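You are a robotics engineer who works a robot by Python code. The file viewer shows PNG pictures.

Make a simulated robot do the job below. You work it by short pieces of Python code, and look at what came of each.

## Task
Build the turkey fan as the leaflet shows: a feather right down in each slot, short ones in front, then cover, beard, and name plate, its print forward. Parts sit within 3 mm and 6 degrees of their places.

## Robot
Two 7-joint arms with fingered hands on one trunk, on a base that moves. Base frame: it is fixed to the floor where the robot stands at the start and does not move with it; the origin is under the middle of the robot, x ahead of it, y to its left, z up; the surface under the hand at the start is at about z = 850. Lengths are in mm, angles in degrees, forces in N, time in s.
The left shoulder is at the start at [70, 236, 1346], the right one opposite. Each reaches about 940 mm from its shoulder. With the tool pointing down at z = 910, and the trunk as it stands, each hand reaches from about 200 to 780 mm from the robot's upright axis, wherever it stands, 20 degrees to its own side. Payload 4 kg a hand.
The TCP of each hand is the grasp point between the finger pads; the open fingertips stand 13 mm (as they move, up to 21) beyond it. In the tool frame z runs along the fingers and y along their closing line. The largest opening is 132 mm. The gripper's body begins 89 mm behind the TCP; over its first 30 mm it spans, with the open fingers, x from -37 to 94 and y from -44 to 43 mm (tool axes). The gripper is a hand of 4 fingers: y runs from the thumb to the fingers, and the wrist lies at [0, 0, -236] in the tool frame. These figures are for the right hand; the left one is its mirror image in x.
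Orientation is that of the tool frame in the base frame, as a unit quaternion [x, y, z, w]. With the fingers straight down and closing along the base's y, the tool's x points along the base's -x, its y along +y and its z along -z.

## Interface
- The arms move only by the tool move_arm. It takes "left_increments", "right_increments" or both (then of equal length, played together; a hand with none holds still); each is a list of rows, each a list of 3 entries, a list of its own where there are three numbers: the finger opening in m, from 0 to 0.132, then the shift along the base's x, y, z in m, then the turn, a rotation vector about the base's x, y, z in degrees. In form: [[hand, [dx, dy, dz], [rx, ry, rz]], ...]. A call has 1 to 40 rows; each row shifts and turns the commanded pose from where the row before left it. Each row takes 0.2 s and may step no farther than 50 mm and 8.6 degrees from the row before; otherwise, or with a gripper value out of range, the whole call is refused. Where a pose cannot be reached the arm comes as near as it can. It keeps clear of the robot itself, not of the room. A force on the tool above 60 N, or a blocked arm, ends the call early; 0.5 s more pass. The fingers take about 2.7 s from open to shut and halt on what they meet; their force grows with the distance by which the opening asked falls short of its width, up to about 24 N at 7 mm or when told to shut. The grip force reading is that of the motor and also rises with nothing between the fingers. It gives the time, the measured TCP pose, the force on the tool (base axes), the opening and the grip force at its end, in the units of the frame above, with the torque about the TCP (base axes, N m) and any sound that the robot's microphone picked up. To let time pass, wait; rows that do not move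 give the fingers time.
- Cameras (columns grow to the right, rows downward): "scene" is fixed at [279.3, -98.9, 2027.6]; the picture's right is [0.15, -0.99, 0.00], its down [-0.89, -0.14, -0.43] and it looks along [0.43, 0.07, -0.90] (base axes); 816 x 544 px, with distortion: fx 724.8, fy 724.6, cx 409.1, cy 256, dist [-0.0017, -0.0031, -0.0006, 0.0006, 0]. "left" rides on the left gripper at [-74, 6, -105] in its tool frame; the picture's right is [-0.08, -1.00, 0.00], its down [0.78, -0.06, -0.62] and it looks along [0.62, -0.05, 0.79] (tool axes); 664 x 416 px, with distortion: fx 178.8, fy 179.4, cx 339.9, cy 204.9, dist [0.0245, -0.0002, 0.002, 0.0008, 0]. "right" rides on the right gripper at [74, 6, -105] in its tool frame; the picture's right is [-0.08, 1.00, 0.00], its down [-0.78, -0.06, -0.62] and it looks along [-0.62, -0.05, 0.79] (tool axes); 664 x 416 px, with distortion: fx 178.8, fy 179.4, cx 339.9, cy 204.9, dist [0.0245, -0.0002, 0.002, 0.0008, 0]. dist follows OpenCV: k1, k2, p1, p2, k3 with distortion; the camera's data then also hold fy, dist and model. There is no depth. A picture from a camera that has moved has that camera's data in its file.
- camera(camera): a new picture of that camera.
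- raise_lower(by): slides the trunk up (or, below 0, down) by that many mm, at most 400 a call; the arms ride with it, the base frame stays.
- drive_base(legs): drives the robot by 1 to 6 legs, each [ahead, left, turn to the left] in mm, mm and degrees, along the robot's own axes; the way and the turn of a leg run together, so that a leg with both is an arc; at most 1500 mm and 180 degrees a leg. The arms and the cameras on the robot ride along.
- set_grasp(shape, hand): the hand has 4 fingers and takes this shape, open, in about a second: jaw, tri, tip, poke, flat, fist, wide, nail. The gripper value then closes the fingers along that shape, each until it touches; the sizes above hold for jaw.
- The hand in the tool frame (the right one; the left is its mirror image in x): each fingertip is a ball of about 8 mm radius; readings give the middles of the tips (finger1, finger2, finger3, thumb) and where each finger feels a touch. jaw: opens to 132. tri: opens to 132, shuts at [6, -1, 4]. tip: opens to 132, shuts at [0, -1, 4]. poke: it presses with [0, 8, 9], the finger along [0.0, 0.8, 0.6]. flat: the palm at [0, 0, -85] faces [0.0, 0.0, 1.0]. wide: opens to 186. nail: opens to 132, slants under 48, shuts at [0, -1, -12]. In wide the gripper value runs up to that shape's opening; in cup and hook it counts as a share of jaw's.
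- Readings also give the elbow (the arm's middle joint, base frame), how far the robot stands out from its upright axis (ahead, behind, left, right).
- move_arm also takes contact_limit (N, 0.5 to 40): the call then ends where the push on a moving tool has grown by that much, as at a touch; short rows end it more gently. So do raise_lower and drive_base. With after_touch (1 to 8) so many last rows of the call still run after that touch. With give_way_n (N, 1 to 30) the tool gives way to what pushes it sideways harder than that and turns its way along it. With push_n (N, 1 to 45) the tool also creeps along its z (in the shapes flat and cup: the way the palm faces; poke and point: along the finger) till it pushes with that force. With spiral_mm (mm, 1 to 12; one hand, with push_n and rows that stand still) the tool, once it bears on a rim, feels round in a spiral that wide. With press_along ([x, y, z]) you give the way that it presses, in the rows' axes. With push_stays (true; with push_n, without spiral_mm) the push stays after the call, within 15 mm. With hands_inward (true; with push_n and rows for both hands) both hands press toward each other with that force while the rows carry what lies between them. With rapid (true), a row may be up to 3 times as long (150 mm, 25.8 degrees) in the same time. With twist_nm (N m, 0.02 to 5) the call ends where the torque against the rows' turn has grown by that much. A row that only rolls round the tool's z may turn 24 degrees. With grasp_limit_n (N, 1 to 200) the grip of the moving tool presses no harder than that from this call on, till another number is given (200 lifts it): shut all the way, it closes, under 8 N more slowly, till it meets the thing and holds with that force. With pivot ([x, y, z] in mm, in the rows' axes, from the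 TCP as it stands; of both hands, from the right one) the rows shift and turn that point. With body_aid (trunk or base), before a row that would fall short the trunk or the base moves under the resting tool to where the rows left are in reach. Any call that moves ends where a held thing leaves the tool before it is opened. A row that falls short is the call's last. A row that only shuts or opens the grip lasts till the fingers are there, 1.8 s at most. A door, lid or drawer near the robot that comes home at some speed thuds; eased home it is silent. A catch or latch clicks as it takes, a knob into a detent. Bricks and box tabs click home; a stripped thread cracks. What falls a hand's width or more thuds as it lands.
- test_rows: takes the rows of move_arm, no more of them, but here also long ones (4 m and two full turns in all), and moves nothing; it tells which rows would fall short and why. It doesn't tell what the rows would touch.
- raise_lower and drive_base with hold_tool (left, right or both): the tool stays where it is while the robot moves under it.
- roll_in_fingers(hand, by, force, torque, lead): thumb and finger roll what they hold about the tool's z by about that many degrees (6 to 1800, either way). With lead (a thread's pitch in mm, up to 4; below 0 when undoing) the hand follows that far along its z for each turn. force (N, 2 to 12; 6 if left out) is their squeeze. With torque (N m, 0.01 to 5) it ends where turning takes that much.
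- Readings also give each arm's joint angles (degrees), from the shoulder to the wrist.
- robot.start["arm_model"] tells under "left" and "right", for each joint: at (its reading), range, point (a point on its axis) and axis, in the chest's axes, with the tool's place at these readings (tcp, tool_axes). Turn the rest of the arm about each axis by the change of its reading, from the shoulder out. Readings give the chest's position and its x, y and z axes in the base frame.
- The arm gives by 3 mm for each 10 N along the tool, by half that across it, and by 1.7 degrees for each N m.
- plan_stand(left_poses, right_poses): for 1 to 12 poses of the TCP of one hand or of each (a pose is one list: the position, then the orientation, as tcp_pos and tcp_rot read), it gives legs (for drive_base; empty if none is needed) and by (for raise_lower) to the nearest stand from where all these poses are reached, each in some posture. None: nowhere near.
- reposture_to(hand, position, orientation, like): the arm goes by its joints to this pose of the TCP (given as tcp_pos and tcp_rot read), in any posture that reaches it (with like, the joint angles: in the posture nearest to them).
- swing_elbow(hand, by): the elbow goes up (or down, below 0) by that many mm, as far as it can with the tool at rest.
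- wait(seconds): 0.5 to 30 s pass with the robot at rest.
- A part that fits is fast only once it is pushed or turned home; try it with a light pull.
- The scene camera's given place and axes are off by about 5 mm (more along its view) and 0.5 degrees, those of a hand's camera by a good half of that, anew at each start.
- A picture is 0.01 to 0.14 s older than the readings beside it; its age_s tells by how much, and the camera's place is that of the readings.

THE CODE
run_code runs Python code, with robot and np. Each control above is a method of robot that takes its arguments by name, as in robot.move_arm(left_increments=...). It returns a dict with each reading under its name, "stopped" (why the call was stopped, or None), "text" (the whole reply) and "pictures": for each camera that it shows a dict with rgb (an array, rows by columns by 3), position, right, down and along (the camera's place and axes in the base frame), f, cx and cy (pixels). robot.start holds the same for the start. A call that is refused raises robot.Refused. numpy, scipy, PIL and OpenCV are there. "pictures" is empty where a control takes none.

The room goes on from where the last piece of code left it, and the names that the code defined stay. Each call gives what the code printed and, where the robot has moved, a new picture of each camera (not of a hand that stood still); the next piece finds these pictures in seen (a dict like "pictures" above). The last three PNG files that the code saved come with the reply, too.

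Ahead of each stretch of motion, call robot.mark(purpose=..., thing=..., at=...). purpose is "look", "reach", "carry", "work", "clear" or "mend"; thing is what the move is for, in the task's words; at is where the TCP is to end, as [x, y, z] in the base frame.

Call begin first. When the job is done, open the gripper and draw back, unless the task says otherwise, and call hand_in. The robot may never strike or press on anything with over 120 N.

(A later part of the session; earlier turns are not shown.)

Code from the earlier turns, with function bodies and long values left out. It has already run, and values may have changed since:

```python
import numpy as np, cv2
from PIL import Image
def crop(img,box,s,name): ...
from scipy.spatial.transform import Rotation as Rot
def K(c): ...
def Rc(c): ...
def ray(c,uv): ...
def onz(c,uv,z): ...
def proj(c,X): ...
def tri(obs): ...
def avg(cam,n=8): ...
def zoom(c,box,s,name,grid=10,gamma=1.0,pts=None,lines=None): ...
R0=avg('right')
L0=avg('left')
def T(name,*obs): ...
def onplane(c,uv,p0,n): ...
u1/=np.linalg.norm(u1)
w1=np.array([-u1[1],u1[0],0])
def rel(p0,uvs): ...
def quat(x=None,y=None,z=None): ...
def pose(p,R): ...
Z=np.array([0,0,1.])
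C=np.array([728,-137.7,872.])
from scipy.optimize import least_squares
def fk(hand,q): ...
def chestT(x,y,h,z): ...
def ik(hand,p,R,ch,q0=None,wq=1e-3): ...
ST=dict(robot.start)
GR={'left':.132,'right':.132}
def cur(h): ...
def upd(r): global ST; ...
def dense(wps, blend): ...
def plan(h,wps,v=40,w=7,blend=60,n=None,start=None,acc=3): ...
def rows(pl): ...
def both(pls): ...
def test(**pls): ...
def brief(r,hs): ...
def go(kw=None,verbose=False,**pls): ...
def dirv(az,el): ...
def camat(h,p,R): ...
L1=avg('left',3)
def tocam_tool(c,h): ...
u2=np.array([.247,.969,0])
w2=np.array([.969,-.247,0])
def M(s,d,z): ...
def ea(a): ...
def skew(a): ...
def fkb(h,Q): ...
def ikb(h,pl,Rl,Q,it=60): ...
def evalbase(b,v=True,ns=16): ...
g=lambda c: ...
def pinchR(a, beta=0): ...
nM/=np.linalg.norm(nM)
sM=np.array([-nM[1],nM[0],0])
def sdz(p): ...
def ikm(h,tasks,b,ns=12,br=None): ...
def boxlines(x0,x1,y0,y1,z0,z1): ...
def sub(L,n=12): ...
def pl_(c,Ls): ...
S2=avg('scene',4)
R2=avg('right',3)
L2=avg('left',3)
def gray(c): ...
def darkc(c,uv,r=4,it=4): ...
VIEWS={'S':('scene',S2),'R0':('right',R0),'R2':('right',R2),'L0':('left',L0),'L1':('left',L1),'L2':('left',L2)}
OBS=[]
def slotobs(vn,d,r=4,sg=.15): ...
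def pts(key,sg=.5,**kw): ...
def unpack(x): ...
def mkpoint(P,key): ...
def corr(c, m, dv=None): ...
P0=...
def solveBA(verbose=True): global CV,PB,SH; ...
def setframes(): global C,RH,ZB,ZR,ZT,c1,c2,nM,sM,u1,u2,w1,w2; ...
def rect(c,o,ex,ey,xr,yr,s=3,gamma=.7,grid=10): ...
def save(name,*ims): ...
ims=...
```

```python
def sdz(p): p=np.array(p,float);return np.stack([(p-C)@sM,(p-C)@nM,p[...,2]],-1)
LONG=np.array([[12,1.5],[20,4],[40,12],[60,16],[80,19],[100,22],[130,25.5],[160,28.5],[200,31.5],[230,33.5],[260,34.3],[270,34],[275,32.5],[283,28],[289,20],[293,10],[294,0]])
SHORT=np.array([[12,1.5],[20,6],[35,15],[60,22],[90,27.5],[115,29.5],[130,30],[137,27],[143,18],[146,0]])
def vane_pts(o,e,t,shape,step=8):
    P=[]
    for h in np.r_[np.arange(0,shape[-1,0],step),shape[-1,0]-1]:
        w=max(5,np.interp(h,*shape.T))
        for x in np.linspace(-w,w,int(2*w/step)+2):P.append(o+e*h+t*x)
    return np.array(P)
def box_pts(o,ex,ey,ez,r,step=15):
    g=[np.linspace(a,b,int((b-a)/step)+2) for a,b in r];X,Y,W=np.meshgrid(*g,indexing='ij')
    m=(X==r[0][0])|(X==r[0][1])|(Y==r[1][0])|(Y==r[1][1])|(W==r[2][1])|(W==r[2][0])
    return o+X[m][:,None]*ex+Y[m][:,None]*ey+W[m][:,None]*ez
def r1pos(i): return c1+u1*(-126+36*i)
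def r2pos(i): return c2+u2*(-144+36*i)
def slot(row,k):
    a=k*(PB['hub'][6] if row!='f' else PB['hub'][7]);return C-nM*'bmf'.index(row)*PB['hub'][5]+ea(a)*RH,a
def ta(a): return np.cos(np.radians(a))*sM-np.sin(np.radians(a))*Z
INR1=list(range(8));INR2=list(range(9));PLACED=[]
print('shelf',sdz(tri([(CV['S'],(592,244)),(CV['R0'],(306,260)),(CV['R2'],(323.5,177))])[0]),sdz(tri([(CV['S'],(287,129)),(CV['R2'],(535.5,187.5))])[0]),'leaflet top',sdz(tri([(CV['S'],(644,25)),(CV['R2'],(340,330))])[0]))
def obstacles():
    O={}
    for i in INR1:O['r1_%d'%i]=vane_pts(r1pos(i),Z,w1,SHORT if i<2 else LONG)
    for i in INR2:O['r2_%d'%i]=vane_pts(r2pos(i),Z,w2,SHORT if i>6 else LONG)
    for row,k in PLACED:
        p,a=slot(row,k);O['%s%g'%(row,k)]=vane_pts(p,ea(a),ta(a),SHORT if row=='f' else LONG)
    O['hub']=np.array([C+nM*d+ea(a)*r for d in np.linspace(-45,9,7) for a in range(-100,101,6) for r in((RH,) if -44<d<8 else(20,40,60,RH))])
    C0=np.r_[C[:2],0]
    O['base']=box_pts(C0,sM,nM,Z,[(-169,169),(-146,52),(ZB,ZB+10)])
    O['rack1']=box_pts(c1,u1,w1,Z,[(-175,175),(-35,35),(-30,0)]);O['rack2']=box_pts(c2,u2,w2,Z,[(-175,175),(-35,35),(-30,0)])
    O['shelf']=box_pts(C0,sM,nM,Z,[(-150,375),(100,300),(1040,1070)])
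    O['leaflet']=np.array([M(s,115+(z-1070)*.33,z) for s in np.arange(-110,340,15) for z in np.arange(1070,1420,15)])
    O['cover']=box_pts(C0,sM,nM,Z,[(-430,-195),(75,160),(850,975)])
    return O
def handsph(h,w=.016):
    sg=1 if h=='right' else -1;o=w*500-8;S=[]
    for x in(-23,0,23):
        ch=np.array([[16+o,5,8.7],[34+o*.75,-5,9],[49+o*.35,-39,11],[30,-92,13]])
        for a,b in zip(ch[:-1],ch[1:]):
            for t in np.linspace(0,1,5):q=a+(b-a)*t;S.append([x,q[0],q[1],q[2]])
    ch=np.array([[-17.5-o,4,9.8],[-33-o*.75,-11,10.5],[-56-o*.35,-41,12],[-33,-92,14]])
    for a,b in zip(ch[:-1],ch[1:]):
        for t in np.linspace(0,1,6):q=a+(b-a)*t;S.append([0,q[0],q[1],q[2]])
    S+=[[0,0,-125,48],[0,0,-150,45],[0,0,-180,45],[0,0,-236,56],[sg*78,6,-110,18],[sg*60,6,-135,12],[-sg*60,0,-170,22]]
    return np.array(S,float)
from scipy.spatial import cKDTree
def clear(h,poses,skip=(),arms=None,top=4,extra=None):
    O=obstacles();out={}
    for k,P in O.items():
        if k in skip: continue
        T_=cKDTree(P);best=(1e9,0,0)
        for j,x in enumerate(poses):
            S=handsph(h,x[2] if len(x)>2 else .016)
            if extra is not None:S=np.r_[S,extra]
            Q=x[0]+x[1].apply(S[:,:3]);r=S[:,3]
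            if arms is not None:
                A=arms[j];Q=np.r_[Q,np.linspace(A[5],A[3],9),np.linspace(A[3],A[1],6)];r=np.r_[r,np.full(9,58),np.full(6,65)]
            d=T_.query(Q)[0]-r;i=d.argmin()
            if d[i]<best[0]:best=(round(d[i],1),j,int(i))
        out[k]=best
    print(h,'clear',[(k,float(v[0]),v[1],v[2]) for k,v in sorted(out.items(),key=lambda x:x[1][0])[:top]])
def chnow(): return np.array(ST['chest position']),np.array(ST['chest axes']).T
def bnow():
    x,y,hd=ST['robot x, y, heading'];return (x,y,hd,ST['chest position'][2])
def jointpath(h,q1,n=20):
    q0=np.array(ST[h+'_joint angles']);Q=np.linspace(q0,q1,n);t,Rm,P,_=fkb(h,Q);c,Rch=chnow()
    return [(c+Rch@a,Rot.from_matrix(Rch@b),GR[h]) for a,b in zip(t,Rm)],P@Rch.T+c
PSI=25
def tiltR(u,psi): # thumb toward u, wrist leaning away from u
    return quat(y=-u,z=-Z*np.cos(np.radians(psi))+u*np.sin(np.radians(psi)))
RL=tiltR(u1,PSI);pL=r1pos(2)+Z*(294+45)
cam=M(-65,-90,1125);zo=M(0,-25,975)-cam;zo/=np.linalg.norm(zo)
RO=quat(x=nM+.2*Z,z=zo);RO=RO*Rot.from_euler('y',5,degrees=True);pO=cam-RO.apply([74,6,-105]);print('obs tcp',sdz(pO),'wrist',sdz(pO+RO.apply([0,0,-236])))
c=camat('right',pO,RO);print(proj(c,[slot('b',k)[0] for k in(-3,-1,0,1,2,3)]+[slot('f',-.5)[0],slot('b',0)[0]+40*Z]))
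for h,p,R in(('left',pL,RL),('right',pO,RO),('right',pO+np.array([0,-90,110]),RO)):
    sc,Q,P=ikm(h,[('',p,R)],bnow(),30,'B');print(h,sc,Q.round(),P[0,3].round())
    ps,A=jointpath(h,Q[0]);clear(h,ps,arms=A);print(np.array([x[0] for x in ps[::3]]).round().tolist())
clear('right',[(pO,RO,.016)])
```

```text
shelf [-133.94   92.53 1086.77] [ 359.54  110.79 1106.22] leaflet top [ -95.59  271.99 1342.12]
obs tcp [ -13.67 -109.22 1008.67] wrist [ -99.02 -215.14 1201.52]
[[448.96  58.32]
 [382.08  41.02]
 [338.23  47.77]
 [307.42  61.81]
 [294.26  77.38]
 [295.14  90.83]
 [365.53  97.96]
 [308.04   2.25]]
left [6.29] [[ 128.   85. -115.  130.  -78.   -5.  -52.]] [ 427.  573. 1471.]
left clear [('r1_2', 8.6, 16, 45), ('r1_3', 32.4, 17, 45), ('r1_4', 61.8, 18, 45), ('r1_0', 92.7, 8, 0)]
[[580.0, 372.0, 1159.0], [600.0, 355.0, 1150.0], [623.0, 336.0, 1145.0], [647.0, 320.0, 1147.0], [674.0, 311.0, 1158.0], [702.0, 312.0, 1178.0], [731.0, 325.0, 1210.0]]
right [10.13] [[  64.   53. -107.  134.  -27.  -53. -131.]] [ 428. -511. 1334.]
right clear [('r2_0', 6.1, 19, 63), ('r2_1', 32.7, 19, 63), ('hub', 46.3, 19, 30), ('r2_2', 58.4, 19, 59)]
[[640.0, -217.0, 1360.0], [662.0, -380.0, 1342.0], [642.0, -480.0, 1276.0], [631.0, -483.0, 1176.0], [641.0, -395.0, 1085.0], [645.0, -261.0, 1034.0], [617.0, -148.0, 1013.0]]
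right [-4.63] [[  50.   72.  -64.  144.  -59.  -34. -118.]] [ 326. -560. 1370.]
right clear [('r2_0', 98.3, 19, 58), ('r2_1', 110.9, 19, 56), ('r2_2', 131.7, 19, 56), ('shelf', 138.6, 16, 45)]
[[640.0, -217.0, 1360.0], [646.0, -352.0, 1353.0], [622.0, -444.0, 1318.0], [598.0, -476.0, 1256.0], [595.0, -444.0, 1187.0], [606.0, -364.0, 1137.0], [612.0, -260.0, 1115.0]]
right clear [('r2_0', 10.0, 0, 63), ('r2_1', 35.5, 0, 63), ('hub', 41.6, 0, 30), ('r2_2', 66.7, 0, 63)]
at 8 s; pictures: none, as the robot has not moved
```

```python
def Lpick(i,psi,dz,be=0): 
    return (r1pos(i)+Z*(294+dz),tiltR(u1,psi)*Rot.from_euler('y',be,degrees=True))
ts=[('pre2',*Lpick(2,25,45)),('g2',*Lpick(2,25,-14)),('l2',*Lpick(2,0,30)),('g4',*Lpick(4,25,-14)),('l4',*Lpick(4,0,30)),('g7',*Lpick(7,25,-14)),('l7',*Lpick(7,0,30))]
for a in(0,21.6,43,65): ts.append(('i%d'%a,C+ea(a)*(RH+315),pinchR(a)))
for b in [bnow(),(222,17,-8,1458),(180,40,-8,1445),(180,80,-15,1445),(222,60,-8,1445)]:
    sc,Q,P=ikm('left',ts,b,30,'B');print(b,sc.round())
    if b==bnow():
        for t,q,p in zip(ts,Q,P):print(t[0],q.round(),p[3].round())
for camp,tgt in(((-95,-85,1120),(0,-25,975)),((-110,-75,1110),(0,-20,975)),((-100,-70,1125),(0,-20,975))):
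    cam=M(*camp);zo=M(*tgt)-cam;zo/=np.linalg.norm(zo)
    RO=quat(x=nM+.2*Z,z=zo);RO=RO*Rot.from_euler('y',5,degrees=True);pO=cam-RO.apply([74,6,-105]);print('obs tcp',sdz(pO),'wrist',sdz(pO+RO.apply([0,0,-236])))
    c=camat('right',pO,RO);print(proj(c,[slot('b',k)[0] for k in(-3,0,3)]+[slot('f',-.5)[0],slot('b',0)[0]+40*Z]).round().tolist())
    sc,Q,P=ikm('right',[('',pO,RO)],bnow(),30,'B');print(sc,Q.round(),P[0,3].round());clear('right',[(pO,RO,.016)],arms=P)
```

```text
(222.1, 17.7, -7.9, 1443.2) [ 6. 15.  5. 21.  9. 27. 10. 15. 31. 35. 41.]
pre2 [ 128.   85. -116.  130.  -78.   -5.  -52.] [ 427.  573. 1471.]
g2 [ 114.   86. -113.  129.  -69.  -12.  -56.] [ 425.  575. 1455.]
l2 [ 134.   60. -134.  111.  -79.   18.  -53.] [ 517.  505. 1565.]
g4 [ 114.   74. -117.  117.  -63.  -10.  -56.] [ 487.  547. 1482.]
l4 [ 127.   49. -133.   95.  -75.   22.  -57.] [ 565.  455. 1576.]
g7 [ 109.   57. -117.   95.  -57.   -3.  -60.] [ 565.  486. 1501.]
l7 [ 116.   30. -134.   63.  -74.   33.  -68.] [ 632.  354. 1562.]
i0 [ 132.   -8. -120.   81.  -60.   46.   -4.] [ 574.  131. 1661.]
i21 [ 123.   33. -116.  104.  -53.   33.  -15.] [ 609.  367. 1601.]
i43 [ 103.   59. -112.   99.  -49.   38.  -42.] [ 563.  492. 1481.]
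i65 [  75.   56. -106.   66.  -41.   67.  -69.] [ 569.  480. 1377.]
(222, 17, -8, 1458) [ 8. 15.  6. 22. 10. 28. 11. 16. 31. 36. 42.]
(180, 40, -8, 1445) [12. 19.  9. 23. 11. 29.  8.  8. 30. 36. 40.]
(180, 80, -15, 1445) [ 6. 14.  5. 19.  9. 26.  9. 11. 30. 37. 47.]
(222, 60, -8, 1445) [10. 12.  8. 21. 11. 27. 12.  8. 32. 38. 45.]
obs tcp [ -26.76 -109.95 1013.89] wrist [-146.73 -206.17 1192.91]
[[456.0, 52.0], [338.0, 49.0], [308.0, 89.0], [361.0, 98.0], [301.0, 13.0]]
[10.58] [[  55.   64. -101.  133.  -14.  -38. -147.]] [ 362. -541. 1337.]
right clear [('r2_0', 35.4, 0, 63), ('hub', 45.3, 0, 30), ('r2_1', 65.1, 0, 63), ('r2_2', 79.8, 0, 56)]
obs tcp [ -32.44 -103.36 1011.43] wrist [-172.17 -193.62 1178.83]
[[462.0, 55.0], [337.0, 57.0], [315.0, 92.0], [359.0, 106.0], [296.0, 27.0]]
[13.71] [[  54.   67. -101.  130.   -9.  -27. -151.]] [ 344. -549. 1342.]
right clear [('hub', 38.6, 0, 30), ('r2_0', 54.5, 0, 63), ('r2_1', 77.4, 0, 58), ('base', 90.5, 0, 4)]
obs tcp [ -31.94 -102.8  1020.93] wrist [-156.45 -185.33 1203.64]
[[454.0, 60.0], [338.0, 58.0], [309.0, 89.0], [360.0, 106.0], [301.0, 30.0]]
[13.04] [[  -0.   46.  -24.  131.  -58.  -37. -153.]] [ 255. -469. 1194.]
right clear [('hub', 45.0, 0, 30), ('r2_0', 50.1, 0, 63), ('r2_1', 77.1, 0, 59), ('r2_2', 90.6, 0, 56)]
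at 8 s; pictures: none, as the robot has not moved
```

```python
for off,psi in (((0,0,45),25),((-30,0,40),20),((-20,-20,60),20),((-40,-30,40),20),((-20,20,60),25)):
    p=pL+np.array(off);R=tiltR(u1,psi)
    sc,Q,P=ikm('left',[('',p,R)],bnow(),30,'B');print(off,sc,Q.round(),P[0,3].round())
    ps,A=jointpath('left',Q[0]);clear('left',ps,arms=A,top=2)
pW=pO-sM*90+Z*60
sc,Q,P=ikm('right',[('',pW,RO)],bnow(),30,'B');print(sc,Q.round(),P[0,3].round())
for q0 in ([55,64,-101,133,-14,-38,-147],):
    c,Rch=chnow();Q,e,mg,P=ikb('right',np.array([Rch.T@(pW-c)]),np.array([Rch.T@RO.as_matrix()]),np.array([q0],float));print(Q.round(),e,mg)
    ps,A=jointpath('right',Q[0]);clear('right',ps,arms=A);print(np.array([x[0] for x in ps[::3]]).round().tolist())
```

```text
(0, 0, 45) [1.63] [[ 139.   82. -118.  129.  -82.    2.  -51.]] [ 430.  570. 1489.]
left clear [('r1_2', 26.5, 15, 0), ('r1_3', 53.5, 15, 45)]
(-30, 0, 40) [-3.65] [[ 145.   81. -124.  131.  -84.    6.  -48.]] [ 429.  569. 1498.]
left clear [('r1_2', 44.4, 15, 0), ('r1_3', 71.3, 16, 45)]
(-20, -20, 60) [0.6] [[ 147.   76. -125.  130.  -83.    9.  -44.]] [ 444.  557. 1528.]
left clear [('r1_2', 47.0, 15, 0), ('r1_3', 75.9, 15, 0)]
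(-40, -30, 40) [0.81] [[ 145.   78. -124.  136.  -83.    7.  -40.]] [ 442.  561. 1516.]
left clear [('r1_2', 59.9, 16, 0), ('r1_3', 86.7, 17, 45)]
(-20, 20, 60) [-9.97] [[ 139.   87. -113.  131.  -84.    4.  -53.]] [ 411.  578. 1472.]
left clear [('r1_2', 39.3, 14, 0), ('r1_3', 70.6, 14, 45)]
[5.69] [[  57.   85.  -87.  138.  -31.  -16. -141.]] [ 267. -573. 1410.]
[[  64.   84.  -94.  138.  -30.  -16. -141.]] [0.] [6.37]
right clear [('r2_0', 89.8, 19, 56), ('r2_1', 110.2, 19, 52), ('r2_2', 133.4, 19, 45), ('base', 134.7, 19, 0)]
[[640.0, -217.0, 1360.0], [648.0, -350.0, 1353.0], [623.0, -444.0, 1318.0], [598.0, -476.0, 1253.0], [592.0, -444.0, 1179.0], [597.0, -363.0, 1121.0], [596.0, -264.0, 1088.0]]
at 8 s; pictures: none, as the robot has not moved
```

```python
P2=np.r_[vane_pts(r1pos(2),Z,w1,LONG),vane_pts(r1pos(3),Z,w1,LONG)];T2=cKDTree(P2);S_=handsph('left')
print('beta sign: wrist offset',(tiltR(u1,25)*Rot.from_euler('y',15,degrees=True)).apply([0,0,-236]))
res=[]
for dx in(-30,-10,10):
  for dy in(-40,-15,10):
    for dz in(30,50,70):
      for be in(-25,-12,0,12,25):
        p=pL+np.array([dx,dy,dz]);R=tiltR(u1,25)*Rot.from_euler('y',be,degrees=True)
        sc,Q,P=ikm('left',[('',p,R)],bnow(),8,'B')
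        ps,A=jointpath('left',Q[0]);d=min((T2.query(x[0]+x[1].apply(S_[:,:3]))[0]-S_[:,3]).min() for x in ps)
        res.append((round(min(sc[0]*6,d)),round(sc[0]),round(d),dx,dy,dz,be,Q[0].round()))
for r in sorted(res,key=lambda r:-r[0])[:8]:print(r)
for be in(-20,-10,0,10,20):
    ts=[('pre2',*Lpick(2,25,45,be)),('g2',*Lpick(2,25,-14,be)),('l2',*Lpick(2,0,30,be)),('g3',*Lpick(3,25,-14,be)),('l3',*Lpick(3,0,30,be))]
    print(be,ikm('left',ts,bnow(),20,'B')[0].round())
```

```text
beta sign: wrist offset [-77.12  84.05 206.6 ]
(65, 23, 65, 10, 10, 70, 12, array([  9., 113.,  -2., 121., -55.,  22., -58.]))
(58, 13, 58, -30, -15, 50, 25, array([ 72.,  95., -55., 122., -71.,  25., -67.]))
(54, 9, 55, -30, -40, 70, 25, array([101.,  91., -78., 124., -75.,  24., -61.]))
(54, 14, 54, -30, 10, 30, 25, array([ 83.,  97., -70., 119., -70.,  25., -72.]))
(51, 12, 51, -30, -40, 50, 25, array([100.,  92., -81., 124., -72.,  22., -62.]))
(50, 19, 50, -10, 10, 30, 12, array([ 18., 108., -13., 125., -56.,  16., -60.]))
(49, 15, 49, -30, -15, 30, 25, array([ 83.,  96., -69., 122., -69.,  23., -68.]))
(49, 9, 49, -10, 10, 50, 25, array([ 92.,  93., -74., 115., -75.,  25., -73.]))
-20 [3. 6. 4. 8. 5.]
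-10 [ 4.  9.  5. 12.  7.]
0 [ 6. 15.  5. 18.  8.]
10 [10. 20.  6. 23.  9.]
20 [16. 25.  7. 27. 10.]
at 8 s; pictures: none, as the robot has not moved
```

```python
def iknear(h,p,R,q0):
    c,Rch=chnow();Q,e,mg,P=ikb(h,np.array([Rch.T@(p-c)]),np.array([Rch.T@R.as_matrix()]),np.array([q0],float),it=12);return Q[0],e[0],mg[0]
pT=pL+np.array([-25,-30,45]);RT=tiltR(u1,25)*Rot.from_euler('y',20,degrees=True)
q,e,mg=iknear('left',pT,RT,[118,84,-100,125,-74,18,-60]);print(q,e,mg)
ps,A=jointpath('left',q);clear('left',ps,arms=A,top=2)
robot.mark(purpose='reach',thing='long feather in the left rack',at=pT.tolist())
r=upd(robot.reposture_to(hand='left',position=pT.tolist(),orientation=RT.as_quat().tolist(),like=q.tolist()));print(r['text'])
CMD={'left':(pT.copy(),RT),'right':cur('right')}
```

```text
[118.92  91.3  -98.42 125.57 -75.25  17.35 -60.68] 6.987215590717879e-13 8.750800990817439
left clear [('r1_2', 44.4, 15, 0), ('r1_3', 75.6, 16, 0)]
clock: 11.4
left_tcp_pos: [717.1, 300.3, 1270.5]
left_tcp_rot: [-0.554, 0.786, -0.274, -0.004]
left_wrist_force: [0.5, 0.6, 0.2]
left_ft_torque: [0.01, -0.01, 0.02]
left_grip_width: 16.4
left_gripper_force: 0.0
left_shape: jaw
left_fingertips: [[-23.6, 16.2, 5.1], [-0.1, 16.4, 4.5], [22.9, 16.6, 5.6], [0.1, -16.6, 2.8]]
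left_joint angles: [98.9, 91.6, -78.1, 126.0, -74.9, 17.8, -60.4]
left_elbow: [390.5, 585.0, 1449.9]
right_tcp_pos: [641.0, -216.6, 1360.0]
right_tcp_rot: [0.071, 0.998, 0.0, 0.0]
right_wrist_force: [0.7, -0.6, -0.9]
right_ft_torque: [-0.02, 0.0, 0.03]
right_grip_width: 132.0
right_gripper_force: 0.1
right_shape: jaw
right_fingertips: [[22.7, 73.8, 5.5], [-0.2, 74.2, 4.8], [-22.0, 74.0, 5.3], [-0.2, -74.9, 4.4]]
right_joint angles: [-35.0, 146.7, 60.8, 113.9, -76.4, 42.2, 73.8]
right_elbow: [414.9, -414.5, 1684.5]
trunk travel left (down, up): [-923.0, 17.0]
robot x, y, heading: [221.8, 17.7, -7.9]
stands out: [504.0, 288.0, 655.0, 479.0]
chest position: [221.3, 21.3, 1442.2]
chest axes: [[0.9898, -0.1423, -0.0024], [0.1423, 0.9898, -0.0011], [0.0025, 0.0007, 1.0]]
at 11 s; pictures: scene, left
```

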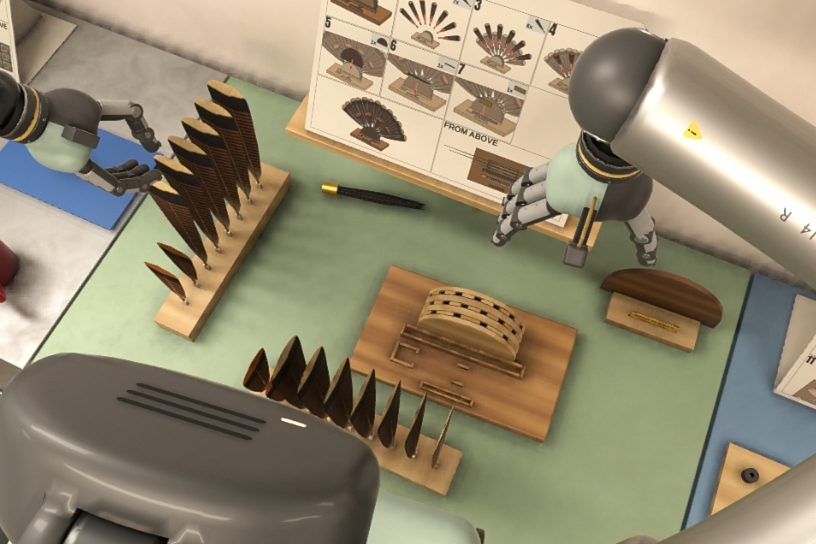

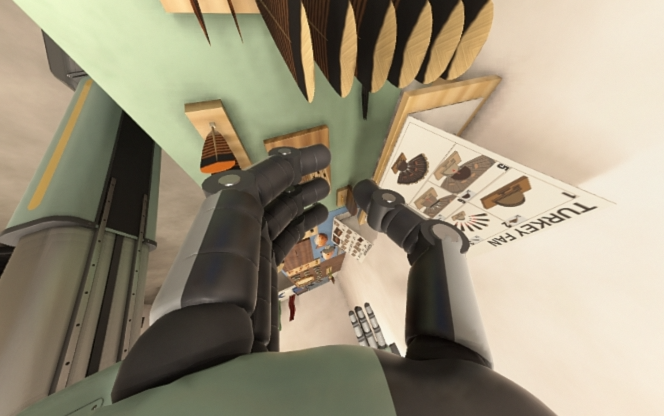

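```python
L3=avg('left',3);L3['tcp']=cur('left')
zoom(L3,(370,100,630,270),5,'a.png',0)
q,e,mg=iknear('right',pW,RO,[64,84,-94,138,-30,-16,-141]);print(q,e,mg)
robot.mark(purpose='look',thing='the slots of the hub, to watch the quills go in',at=pO.tolist())
r=upd(robot.reposture_to(hand='right',position=pW.tolist(),orientation=RO.as_quat().tolist(),like=q.tolist()));brief(r,['right'])
CMD['right']=(pW.copy(),RO)
```

```text
[  64.5    84.07  -93.23  137.33  -30.65  -15.37 -140.39] 5.814053154572543e-13 6.670093143915693
stopped: None clock 17.1
right pos [590.7, -233.5, 1081.4] rot [0.936, -0.097, 0.214, -0.26] F [-0.5, 0.4, -0.1] w 132.0 gf 0.1 q [52.9, 84.2, -81.5, 137.7, -31.3, -15.7, -141.1] elbow [257.5, -568.6, 1406.7]
at 17 s; pictures: scene, right, a.png
```

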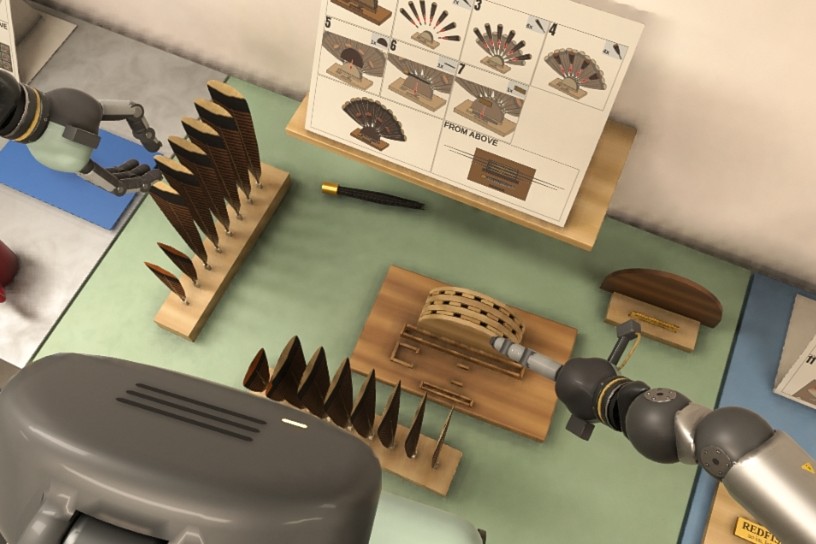

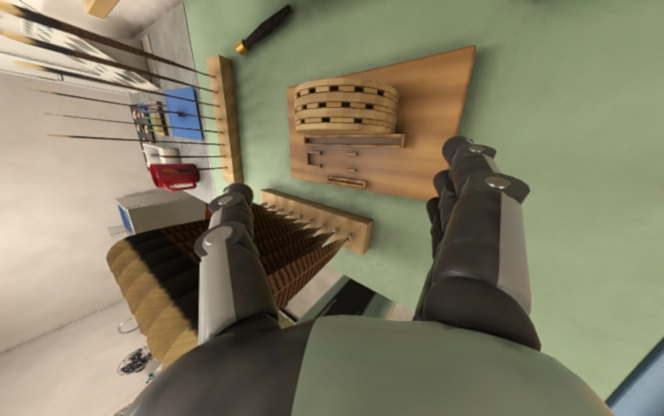

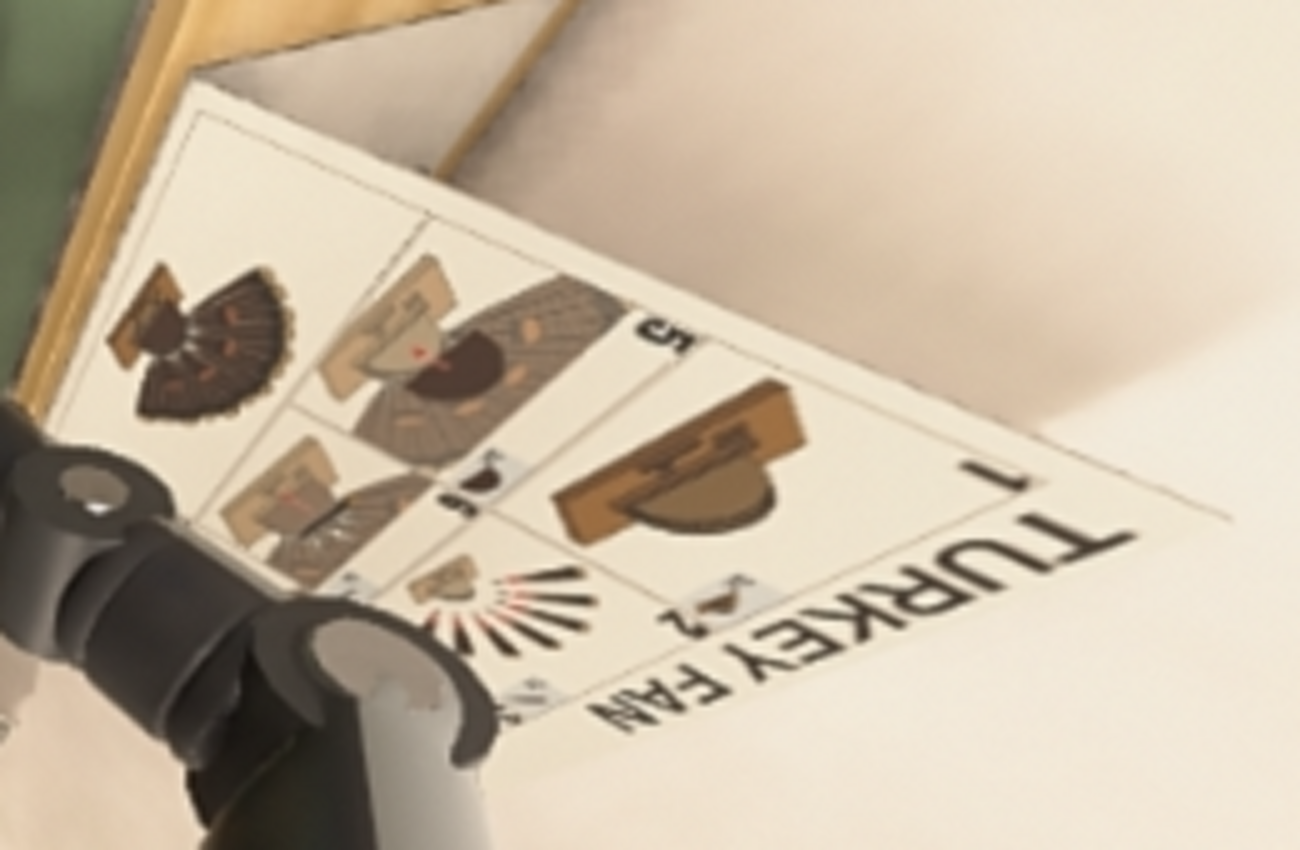

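```python
R3=avg('right',3);R3['tcp']=cur('right')
def cal(c,h): return corr(c,PB[h])
ALLS=[('b',k) for k in range(-3,4)]+[('m',k+.5) for k in range(-3,3)]+[('f',k+.5) for k in range(-2,2)]
def autoslots(c,h,maxang=58,skip=(),sg=.15):
    cc=cal(c,h) if h!='S' else CV['S'];out={}
    for k in ALLS:
        if k in skip or k in PLACED: continue
        p,a=slot(*k);v=cc['position']-p;dist=np.linalg.norm(v)
        if v@ea(a)/dist<np.cos(np.radians(maxang)):continue
        uv=proj(cc,p);r=int(np.clip(np.linalg.norm(proj(cc,p+ta(a)*6)-uv)+1.5,3,10))
        if not(r+3<uv[0]<c['rgb'].shape[1]-r-3 and r+3<uv[1]<c['rgb'].shape[0]-r-3):continue
        out[k]=(darkc(c,uv,r,6),uv)
    return out
d=autoslots(R3,'right')
for k,(a,b) in d.items():print(k,a,a-b)
def vane_line(o,e,t,shape):
    return [o+e*h+t*w for h,w in shape]+[o+e*h-t*w for h,w in shape[::-1]]
def model_lines():
    L=[]
    for ks in(['bBL','bBR','bFR','bFL','bBL'],['r1NL','r1NR','r1FR','r1FL','r1NL'],['r2FL','r2FR','r2BR','r2BL','r2FL']):L.append([mkpoint(PB,k) for k in ks])
    for i in INR1:L.append(vane_line(r1pos(i),Z,w1,SHORT if i<2 else LONG))
    for i in INR2:L.append(vane_line(r2pos(i),Z,w2,SHORT if i>6 else LONG))
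    return L
zoom(R3,(180,30,490,270),5,'a.png',20,gamma=.7,pts=[a for a,b in d.values()])
zoom(L3,(140,0,520,200),4,'b.png',20,gamma=.7,lines=pl_(cal(L3,'left'),model_lines()))
zoom(R3,(0,0,260,200),6,'c.png',20,gamma=.7,pts=proj(cal(R3,'right'),[r1pos(i)+Z*h for i in range(8) for h in(0,146 if i<2 else 294)]))
```

```text
('b', -3) [380.07  92.49] [4.55 3.6 ]
('b', -2) [358.55  88.85] [5.15 3.57]
('b', -1) [333.66  88.16] [5.63 3.75]
('b', 0) [311.78  90.22] [5.46 3.72]
('m', -2.5) [368.98 106.01] [4.86 3.25]
('m', -1.5) [345.31 104.22] [5.16 3.37]
('m', -0.5) [321.83 104.46] [5.4  3.39]
('m', 0.5) [304.21 106.69] [5.17 3.43]
('f', -1.5) [357.86 120.39] [5.   3.33]
('f', -0.5) [325.42 119.3 ] [5.   3.17]
at 17 s; pictures: a.png, b.png, c.png
```

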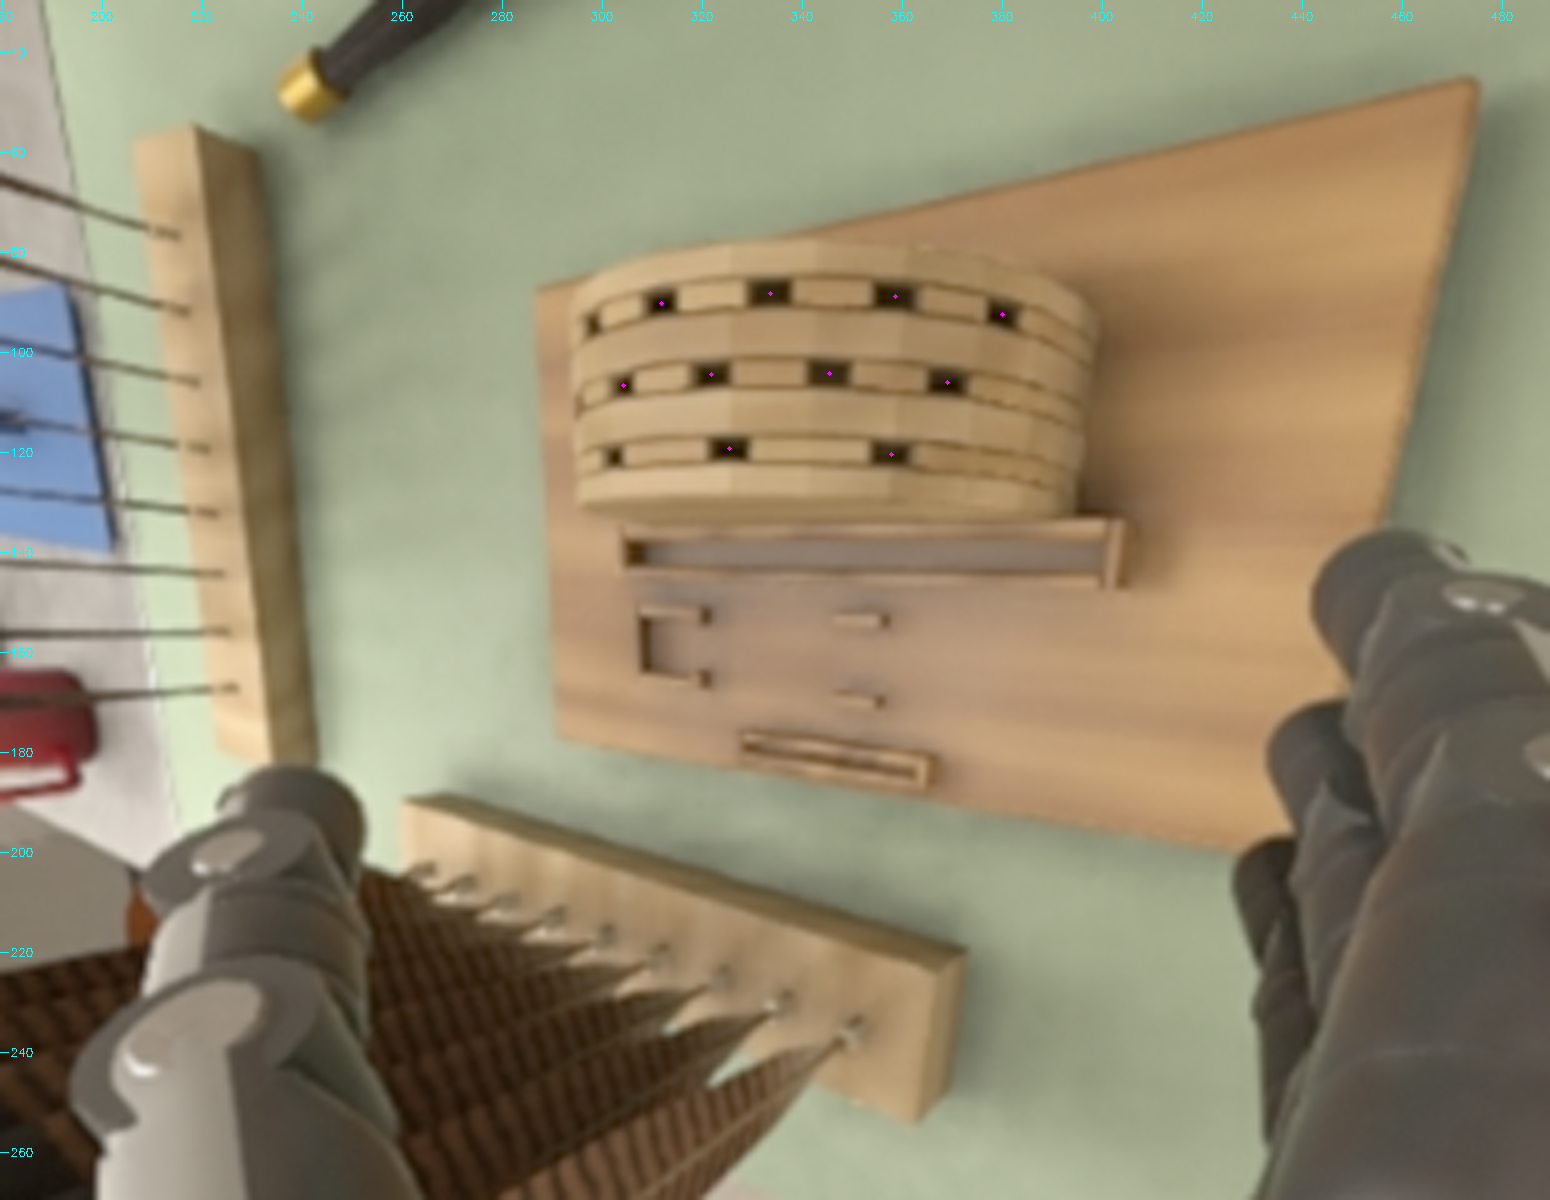

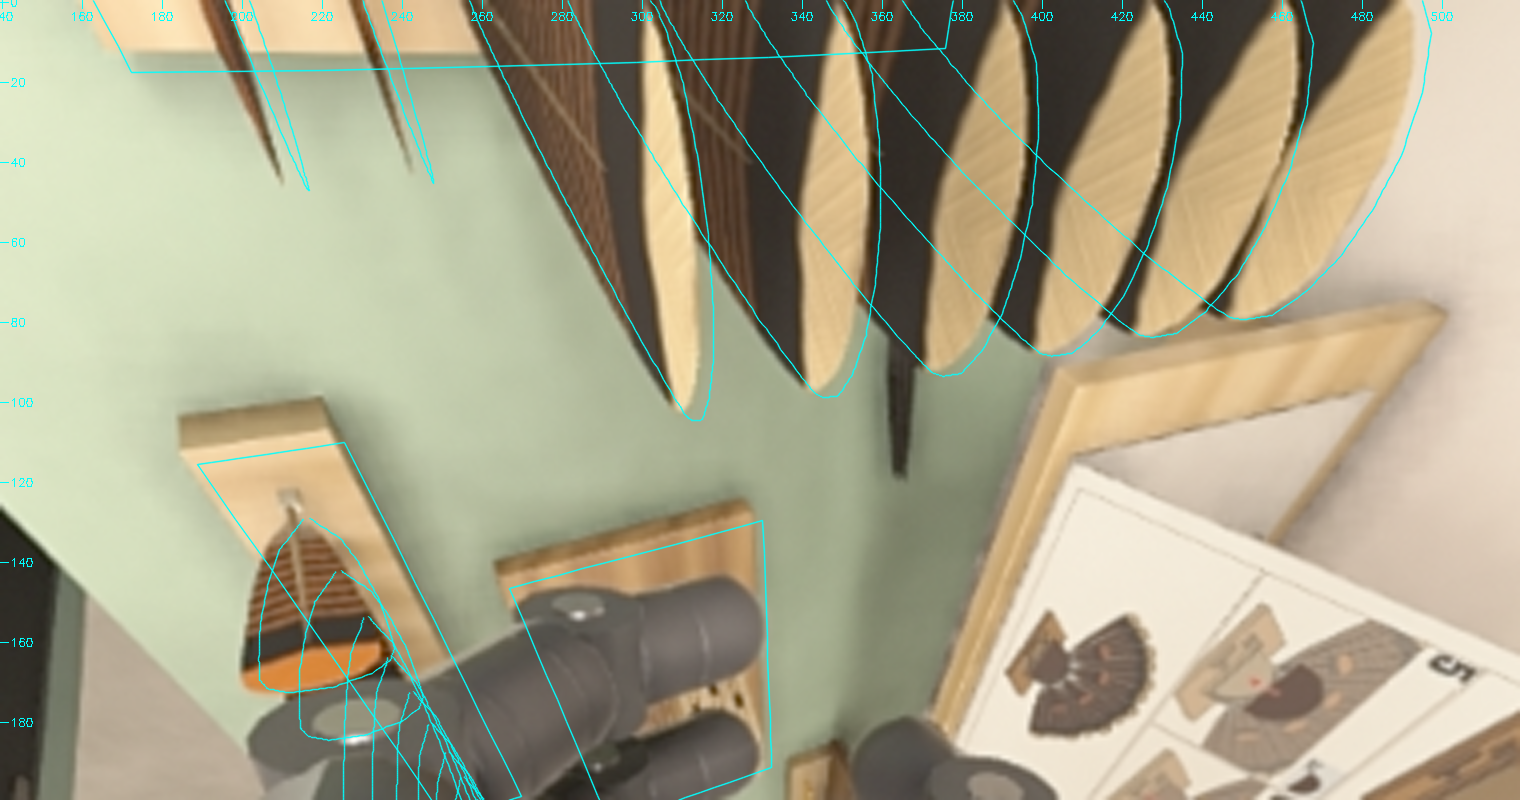

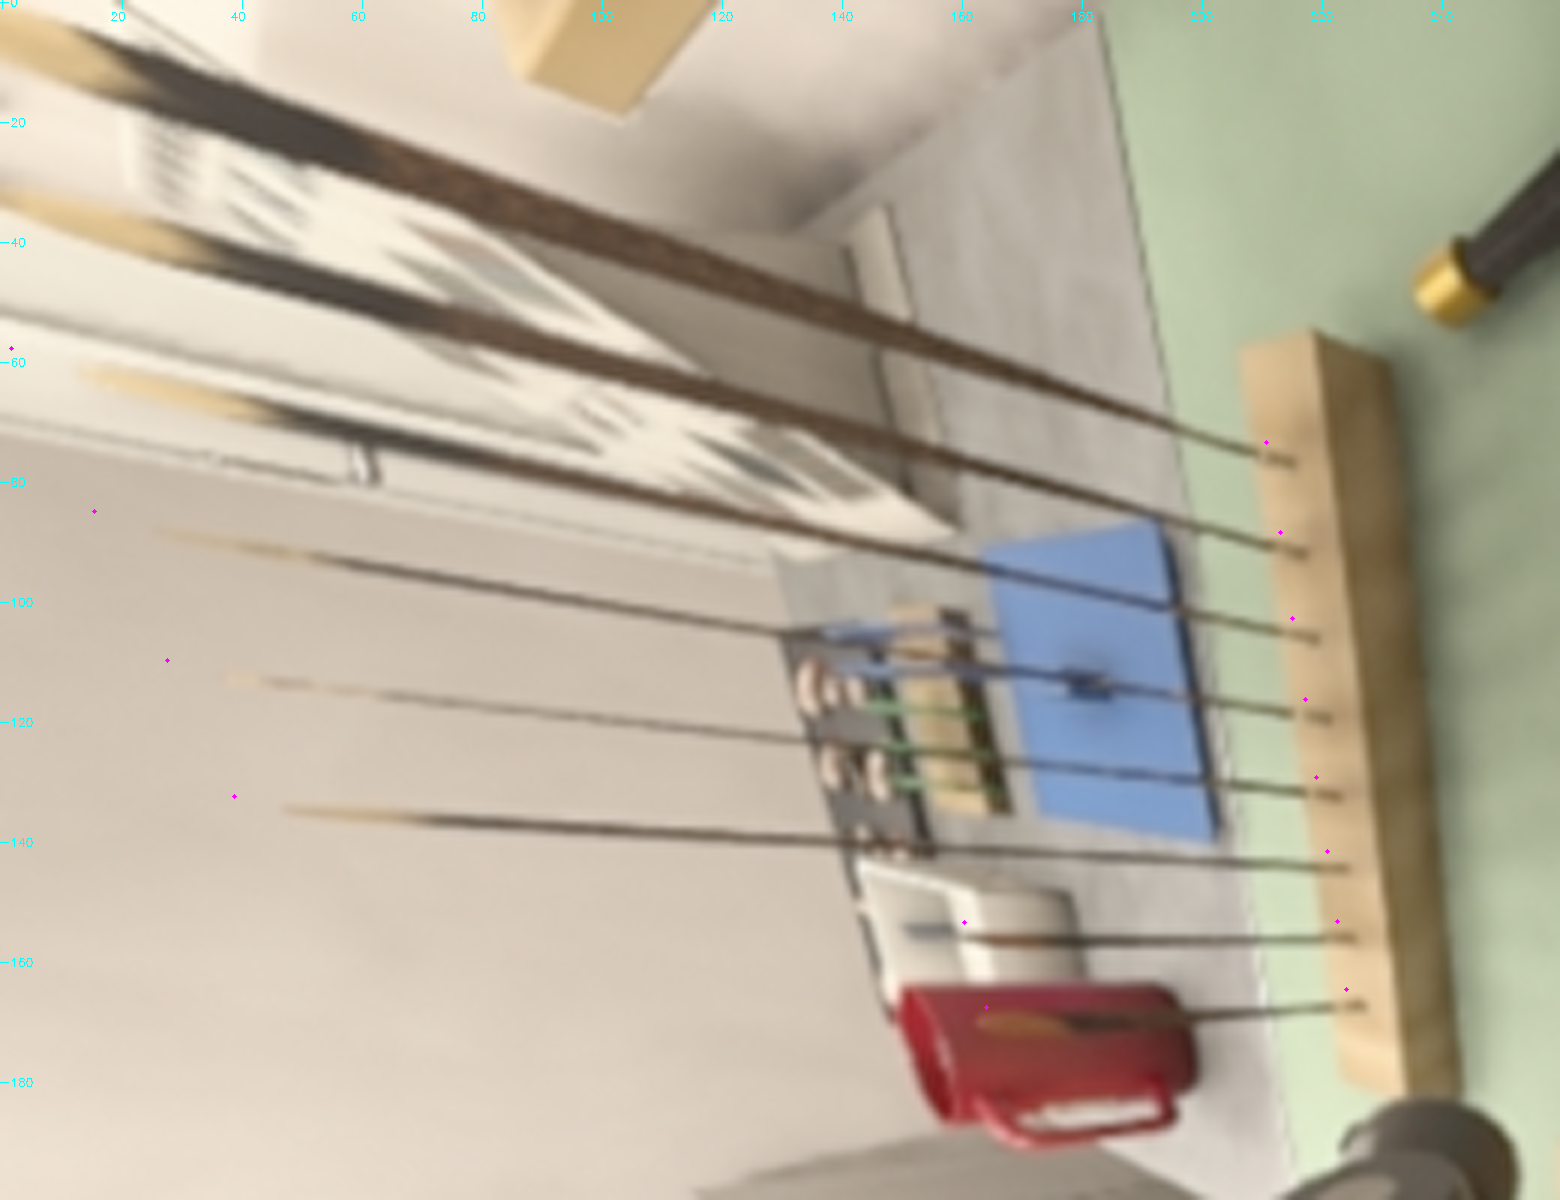

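```python
VIEWS['R3']=('right',R3);VIEWS['L3']=('left',L3)
for k,(a,b) in d.items():OBS.append(('R3',k,a,.15))
pts('bBL',R3=(286.8,87),L3=(326.8,127.3));pts('bBR',R3=(475.3,44.5));pts('bFL',R3=(291.3,177.5),L3=(264.3,143));pts('bBL0',L3=(325.5,124));pts('bFL0',L3=(263,139.3))
pts('r1FR',R3=(218.3,54.5));pts('r1FL',R3=(206.3,58));pts('r1FR0',R3=(231.5,59.5));pts('r1NL',R3=(223.3,180));pts('r1NR',L3=(166.3,13))
pts('r2BL',R3=(260.5,189.7),L3=(221.7,106.3));pts('r2BL0',R3=(269.5,188),L3=(220.3,98.7));pts('r2FL',L3=(184.5,111.7));pts('r2FL0',L3=(184,103.3))
pts('r2BR',R3=(367,223.5));pts('r2BR0',R3=(373.5,219));pts('r2FR',R3=(363,254.3));pts('r2FR0',R3=(369.7,246))
pts('btip',L3=(364.5,119),sg=1.)
PRI={'scene':[4,4,7,.5,.5,.5],'hand':[3,3,4,.5,.5,.5],'view':[1.2,1.2,1.2,.15,.15,.15]}
import inspect
def solveBA(verbose=True):
    global SH,PB,CV
    P0_=dict(P0)
    for k in('scene','left','right'):P0_.setdefault(k,np.zeros(6))
    for vn in VIEWS:
        if vn!='S':P0_.setdefault('v'+vn,np.zeros(6))
    SH=[(k,len(v)) for k,v in P0_.items()];x0=np.concatenate([np.array(v,float) for v in P0_.values()])
    byv={vn:[o for o in OBS if o[0]==vn] for vn in VIEWS}
    def cams(P): return {vn:corr(c,P[k],P.get('v'+vn)) for vn,(k,c) in VIEWS.items()}
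    def f(x):
        P=unpack(x);cs=cams(P);r=[];cache={}
        for vn,os_ in byv.items():
            if not os_: continue
            for o in os_:
                if o[1] not in cache: cache[o[1]]=mkpoint(P,o[1])
            uv=proj(cs[vn],[cache[o[1]] for o in os_]).reshape(-1,2)
            e=((uv-np.array([o[2] for o in os_]))/np.array([o[3] for o in os_])[:,None]).ravel()
            r.append(e/(1+(e/3)**2)**.25)
        r.append(P['scene']/PRI['scene'])
        for k in('left','right'):r.append(P[k]/PRI['hand'])
        for vn in VIEWS:
            if vn!='S':r.append(P['v'+vn]/PRI['view'])
        r.append((P['tab']-850)/6)
        return np.concatenate(r)
    s=least_squares(f,x0,x_scale='jac');PB=unpack(s.x);CV=cams(PB)
    sd=unpack(np.sqrt(np.diag(np.linalg.pinv(s.jac.T@s.jac))))
    P0.update(PB);setframes()
    if verbose:
        print('cost',s.cost,len(s.fun))
        for k in PB: print(k,PB[k],'+-',sd[k])
        for vn,os_ in byv.items():
            if not os_: continue
            e=np.array([proj(CV[vn],mkpoint(PB,o[1]))-o[2] for o in os_])
            print(vn,'rms',np.sqrt((e**2).mean()).round(2),[(o[1],x.round(1).tolist()) for o,x in zip(os_,e) if np.abs(x).max()>2.5*o[3]])
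solveBA()
zoom(L3,(140,0,520,200),4,'b.png',20,gamma=.7,lines=pl_(CV['L3'],model_lines()))
```

```text
cost 107.66229269207736 319
hub [ 713.58 -137.81  895.28  -11.88   85.     17.87   21.69   29.6 ] +- [0.95 0.92 1.86 0.16 0.42 0.07 0.11 0.15]
tab [852.71] +- [1.82]
base [  51.35 -146.44  168.96   21.29] +- [0.46 0.54 0.51 0.81]
rk [69.97 32.27] +- [0.4  0.56]
r1 [788.24 314.98 -15.24 349.6 ] +- [1.44 1.37 0.27 1.24]
r2 [505.09  29.98  75.46 349.68] +- [1.01 0.94 0.15 0.98]
btip [928.46 -22.46 865.91] +- [2.92 1.98 4.34]
scene [ 5.8   4.62 -5.25  0.01 -0.41 -0.3 ] +- [2.4  2.79 3.34 0.14 0.12 0.14]
left [ 1.55  2.94  6.91 -0.26 -0.24  0.08] +- [1.67 2.   1.83 0.2  0.14 0.16]
right [-0.86  3.64 -0.1  -0.03  0.12 -0.07] +- [0.99 1.25 1.96 0.14 0.12 0.15]
vR0 [ 0.09  0.6  -0.63 -0.06  0.03  0.04] +- [0.99 1.01 0.95 0.12 0.12 0.11]
vR2 [ 0.43 -0.64  1.22 -0.03  0.07 -0.1 ] +- [0.99 1.02 0.95 0.12 0.11 0.1 ]
vL0 [ 1.05 -0.25  0.6   0.01 -0.08  0.13] +- [1.07 1.06 1.07 0.13 0.12 0.13]
vL1 [-0.76  0.05 -0.   -0.04 -0.05 -0.05] +- [1.02 1.07 1.07 0.13 0.12 0.13]
vL2 [-0.94 -0.34  0.45  0.11 -0.02 -0.01] +- [0.98 0.97 0.99 0.12 0.11 0.11]
vR3 [-0.65  0.62 -0.6   0.09 -0.09  0.05] +- [1.15 1.1  0.92 0.13 0.12 0.1 ]
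vL3 [ 0.89  1.   -0.42 -0.1   0.12 -0.07] +- [1.13 1.11 1.07 0.13 0.13 0.13]
S rms 0.29 [(('b', -3), [0.0, -0.4])]
R0 rms 0.35 []
R2 rms 0.32 [(('b', -3), [1.3, 0.4])]
L0 rms 0.75 [('r2FL', [1.4, -0.1])]
L1 rms 0.45 []
L2 rms 0.31 []
R3 rms 0.35 [('r2FR0', [-0.1, 1.9])]
L3 rms 0.43 []
at 17 s; pictures: b.png
```

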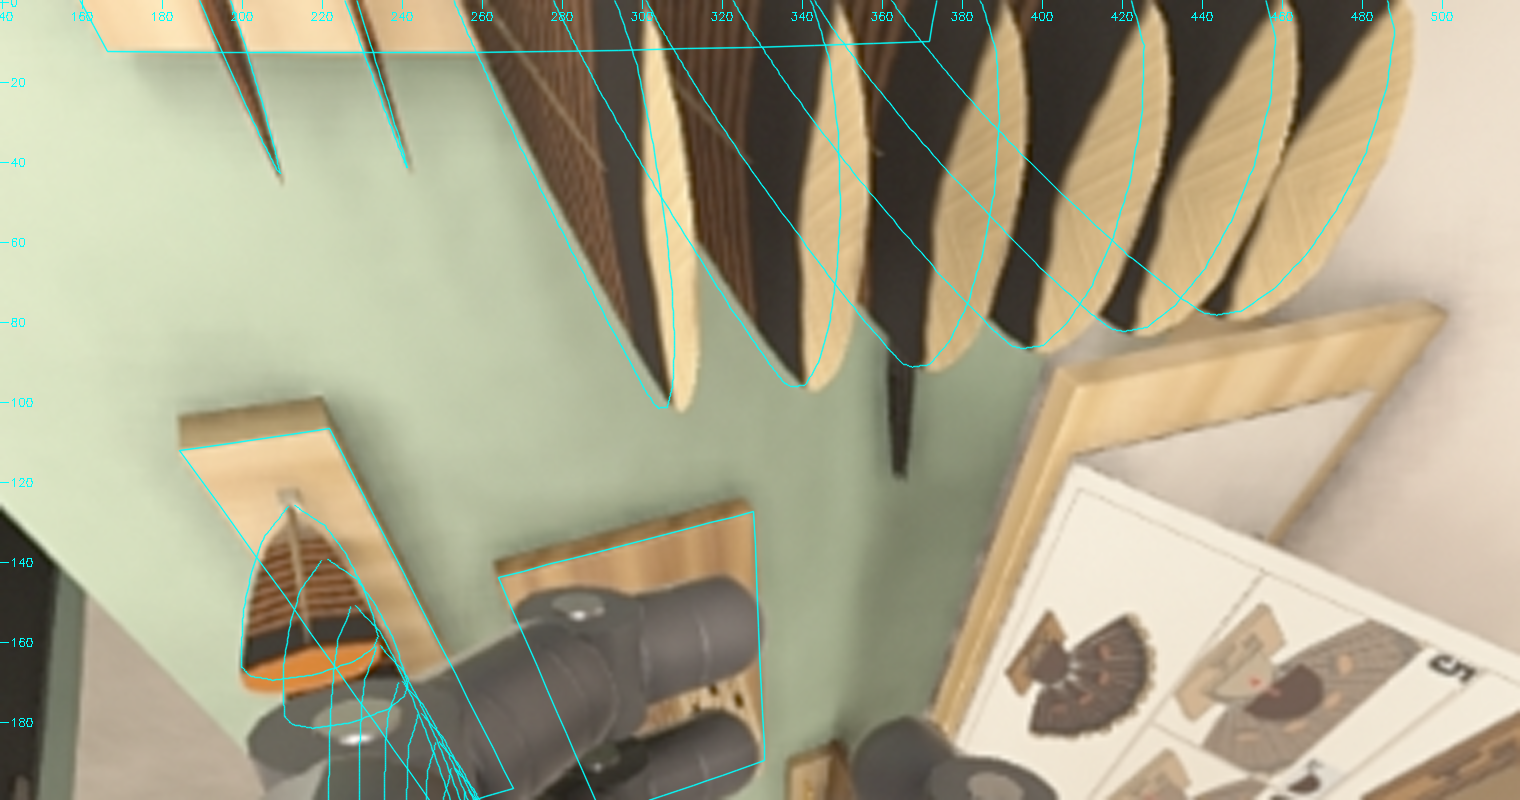

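```python
def toolcam(h):
    sg=1 if h=='right' else -1
    c={k:v for k,v in robot.start['pictures'][h].items() if k!='rgb'}
    al=np.array([-.6155*sg,-.049,.7866]);al/=np.linalg.norm(al);rt=np.array([-.078,.997*sg,0.]);rt-=al*(al@rt);rt/=np.linalg.norm(rt)
    c.update(position=np.array([74.*sg,6,-105]),right=rt,along=al,down=np.cross(al,rt));return c
def ballline(c,p,r):
    v=np.array(p)-c['position'];v=v/np.linalg.norm(v);a=np.cross(v,[1,0,0]);a/=np.linalg.norm(a);b=np.cross(v,a)
    return proj(c,[p+r*(np.cos(t)*a+np.sin(t)*b) for t in np.linspace(0,2*np.pi,30)])
OPEN=np.array([[23,74,5],[0,74,5],[-23,74,5],[0,-76,4.]]);RAD=[8.5,8.5,8.5,9.8]
cr=corr(toolcam('right'),PB['right']);cl=corr(toolcam('left'),PB['left'])
for nm,c,h in(('R2',R2,'right'),('R3',R3,'right'),('L2',L2,'left'),('L3',L3,'left')):
    if 'tcp' in c:
        p,R=c['tcp'];print(nm,R.inv().apply(c['position']-p),R.inv().apply(c['along']).round(4).tolist(),R.inv().apply(c['right']).round(4).tolist())
zoom(R3,(195,120,495,240),5,'a.png',10,gamma=.6,lines=[ballline(cr,p,r) for p,r in zip(OPEN,RAD)])
zoom(L0,(170,120,490,240),5,'b.png',10,gamma=.6,lines=[ballline(cl,p*[-1,1,1],r) for p,r in zip(OPEN,RAD)])
zoom(L1,(260,130,420,240),9,'c.png',10,gamma=.6,lines=[ballline(cl,np.array(p),r) for p,r in zip([[-23,16,5],[0,16,5],[23,16,5],[0,-17.5,3.5]],RAD)])
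```

```text
R3 [  73.54    5.47 -104.81] [-0.615, -0.048, 0.7871] [-0.077, 0.997, 0.0005]
L3 [ -76.46    6.56 -108.26] [0.6146, -0.0465, 0.7875] [-0.0778, -0.997, 0.0021]
at 17 s; pictures: a.png, b.png, c.png
```

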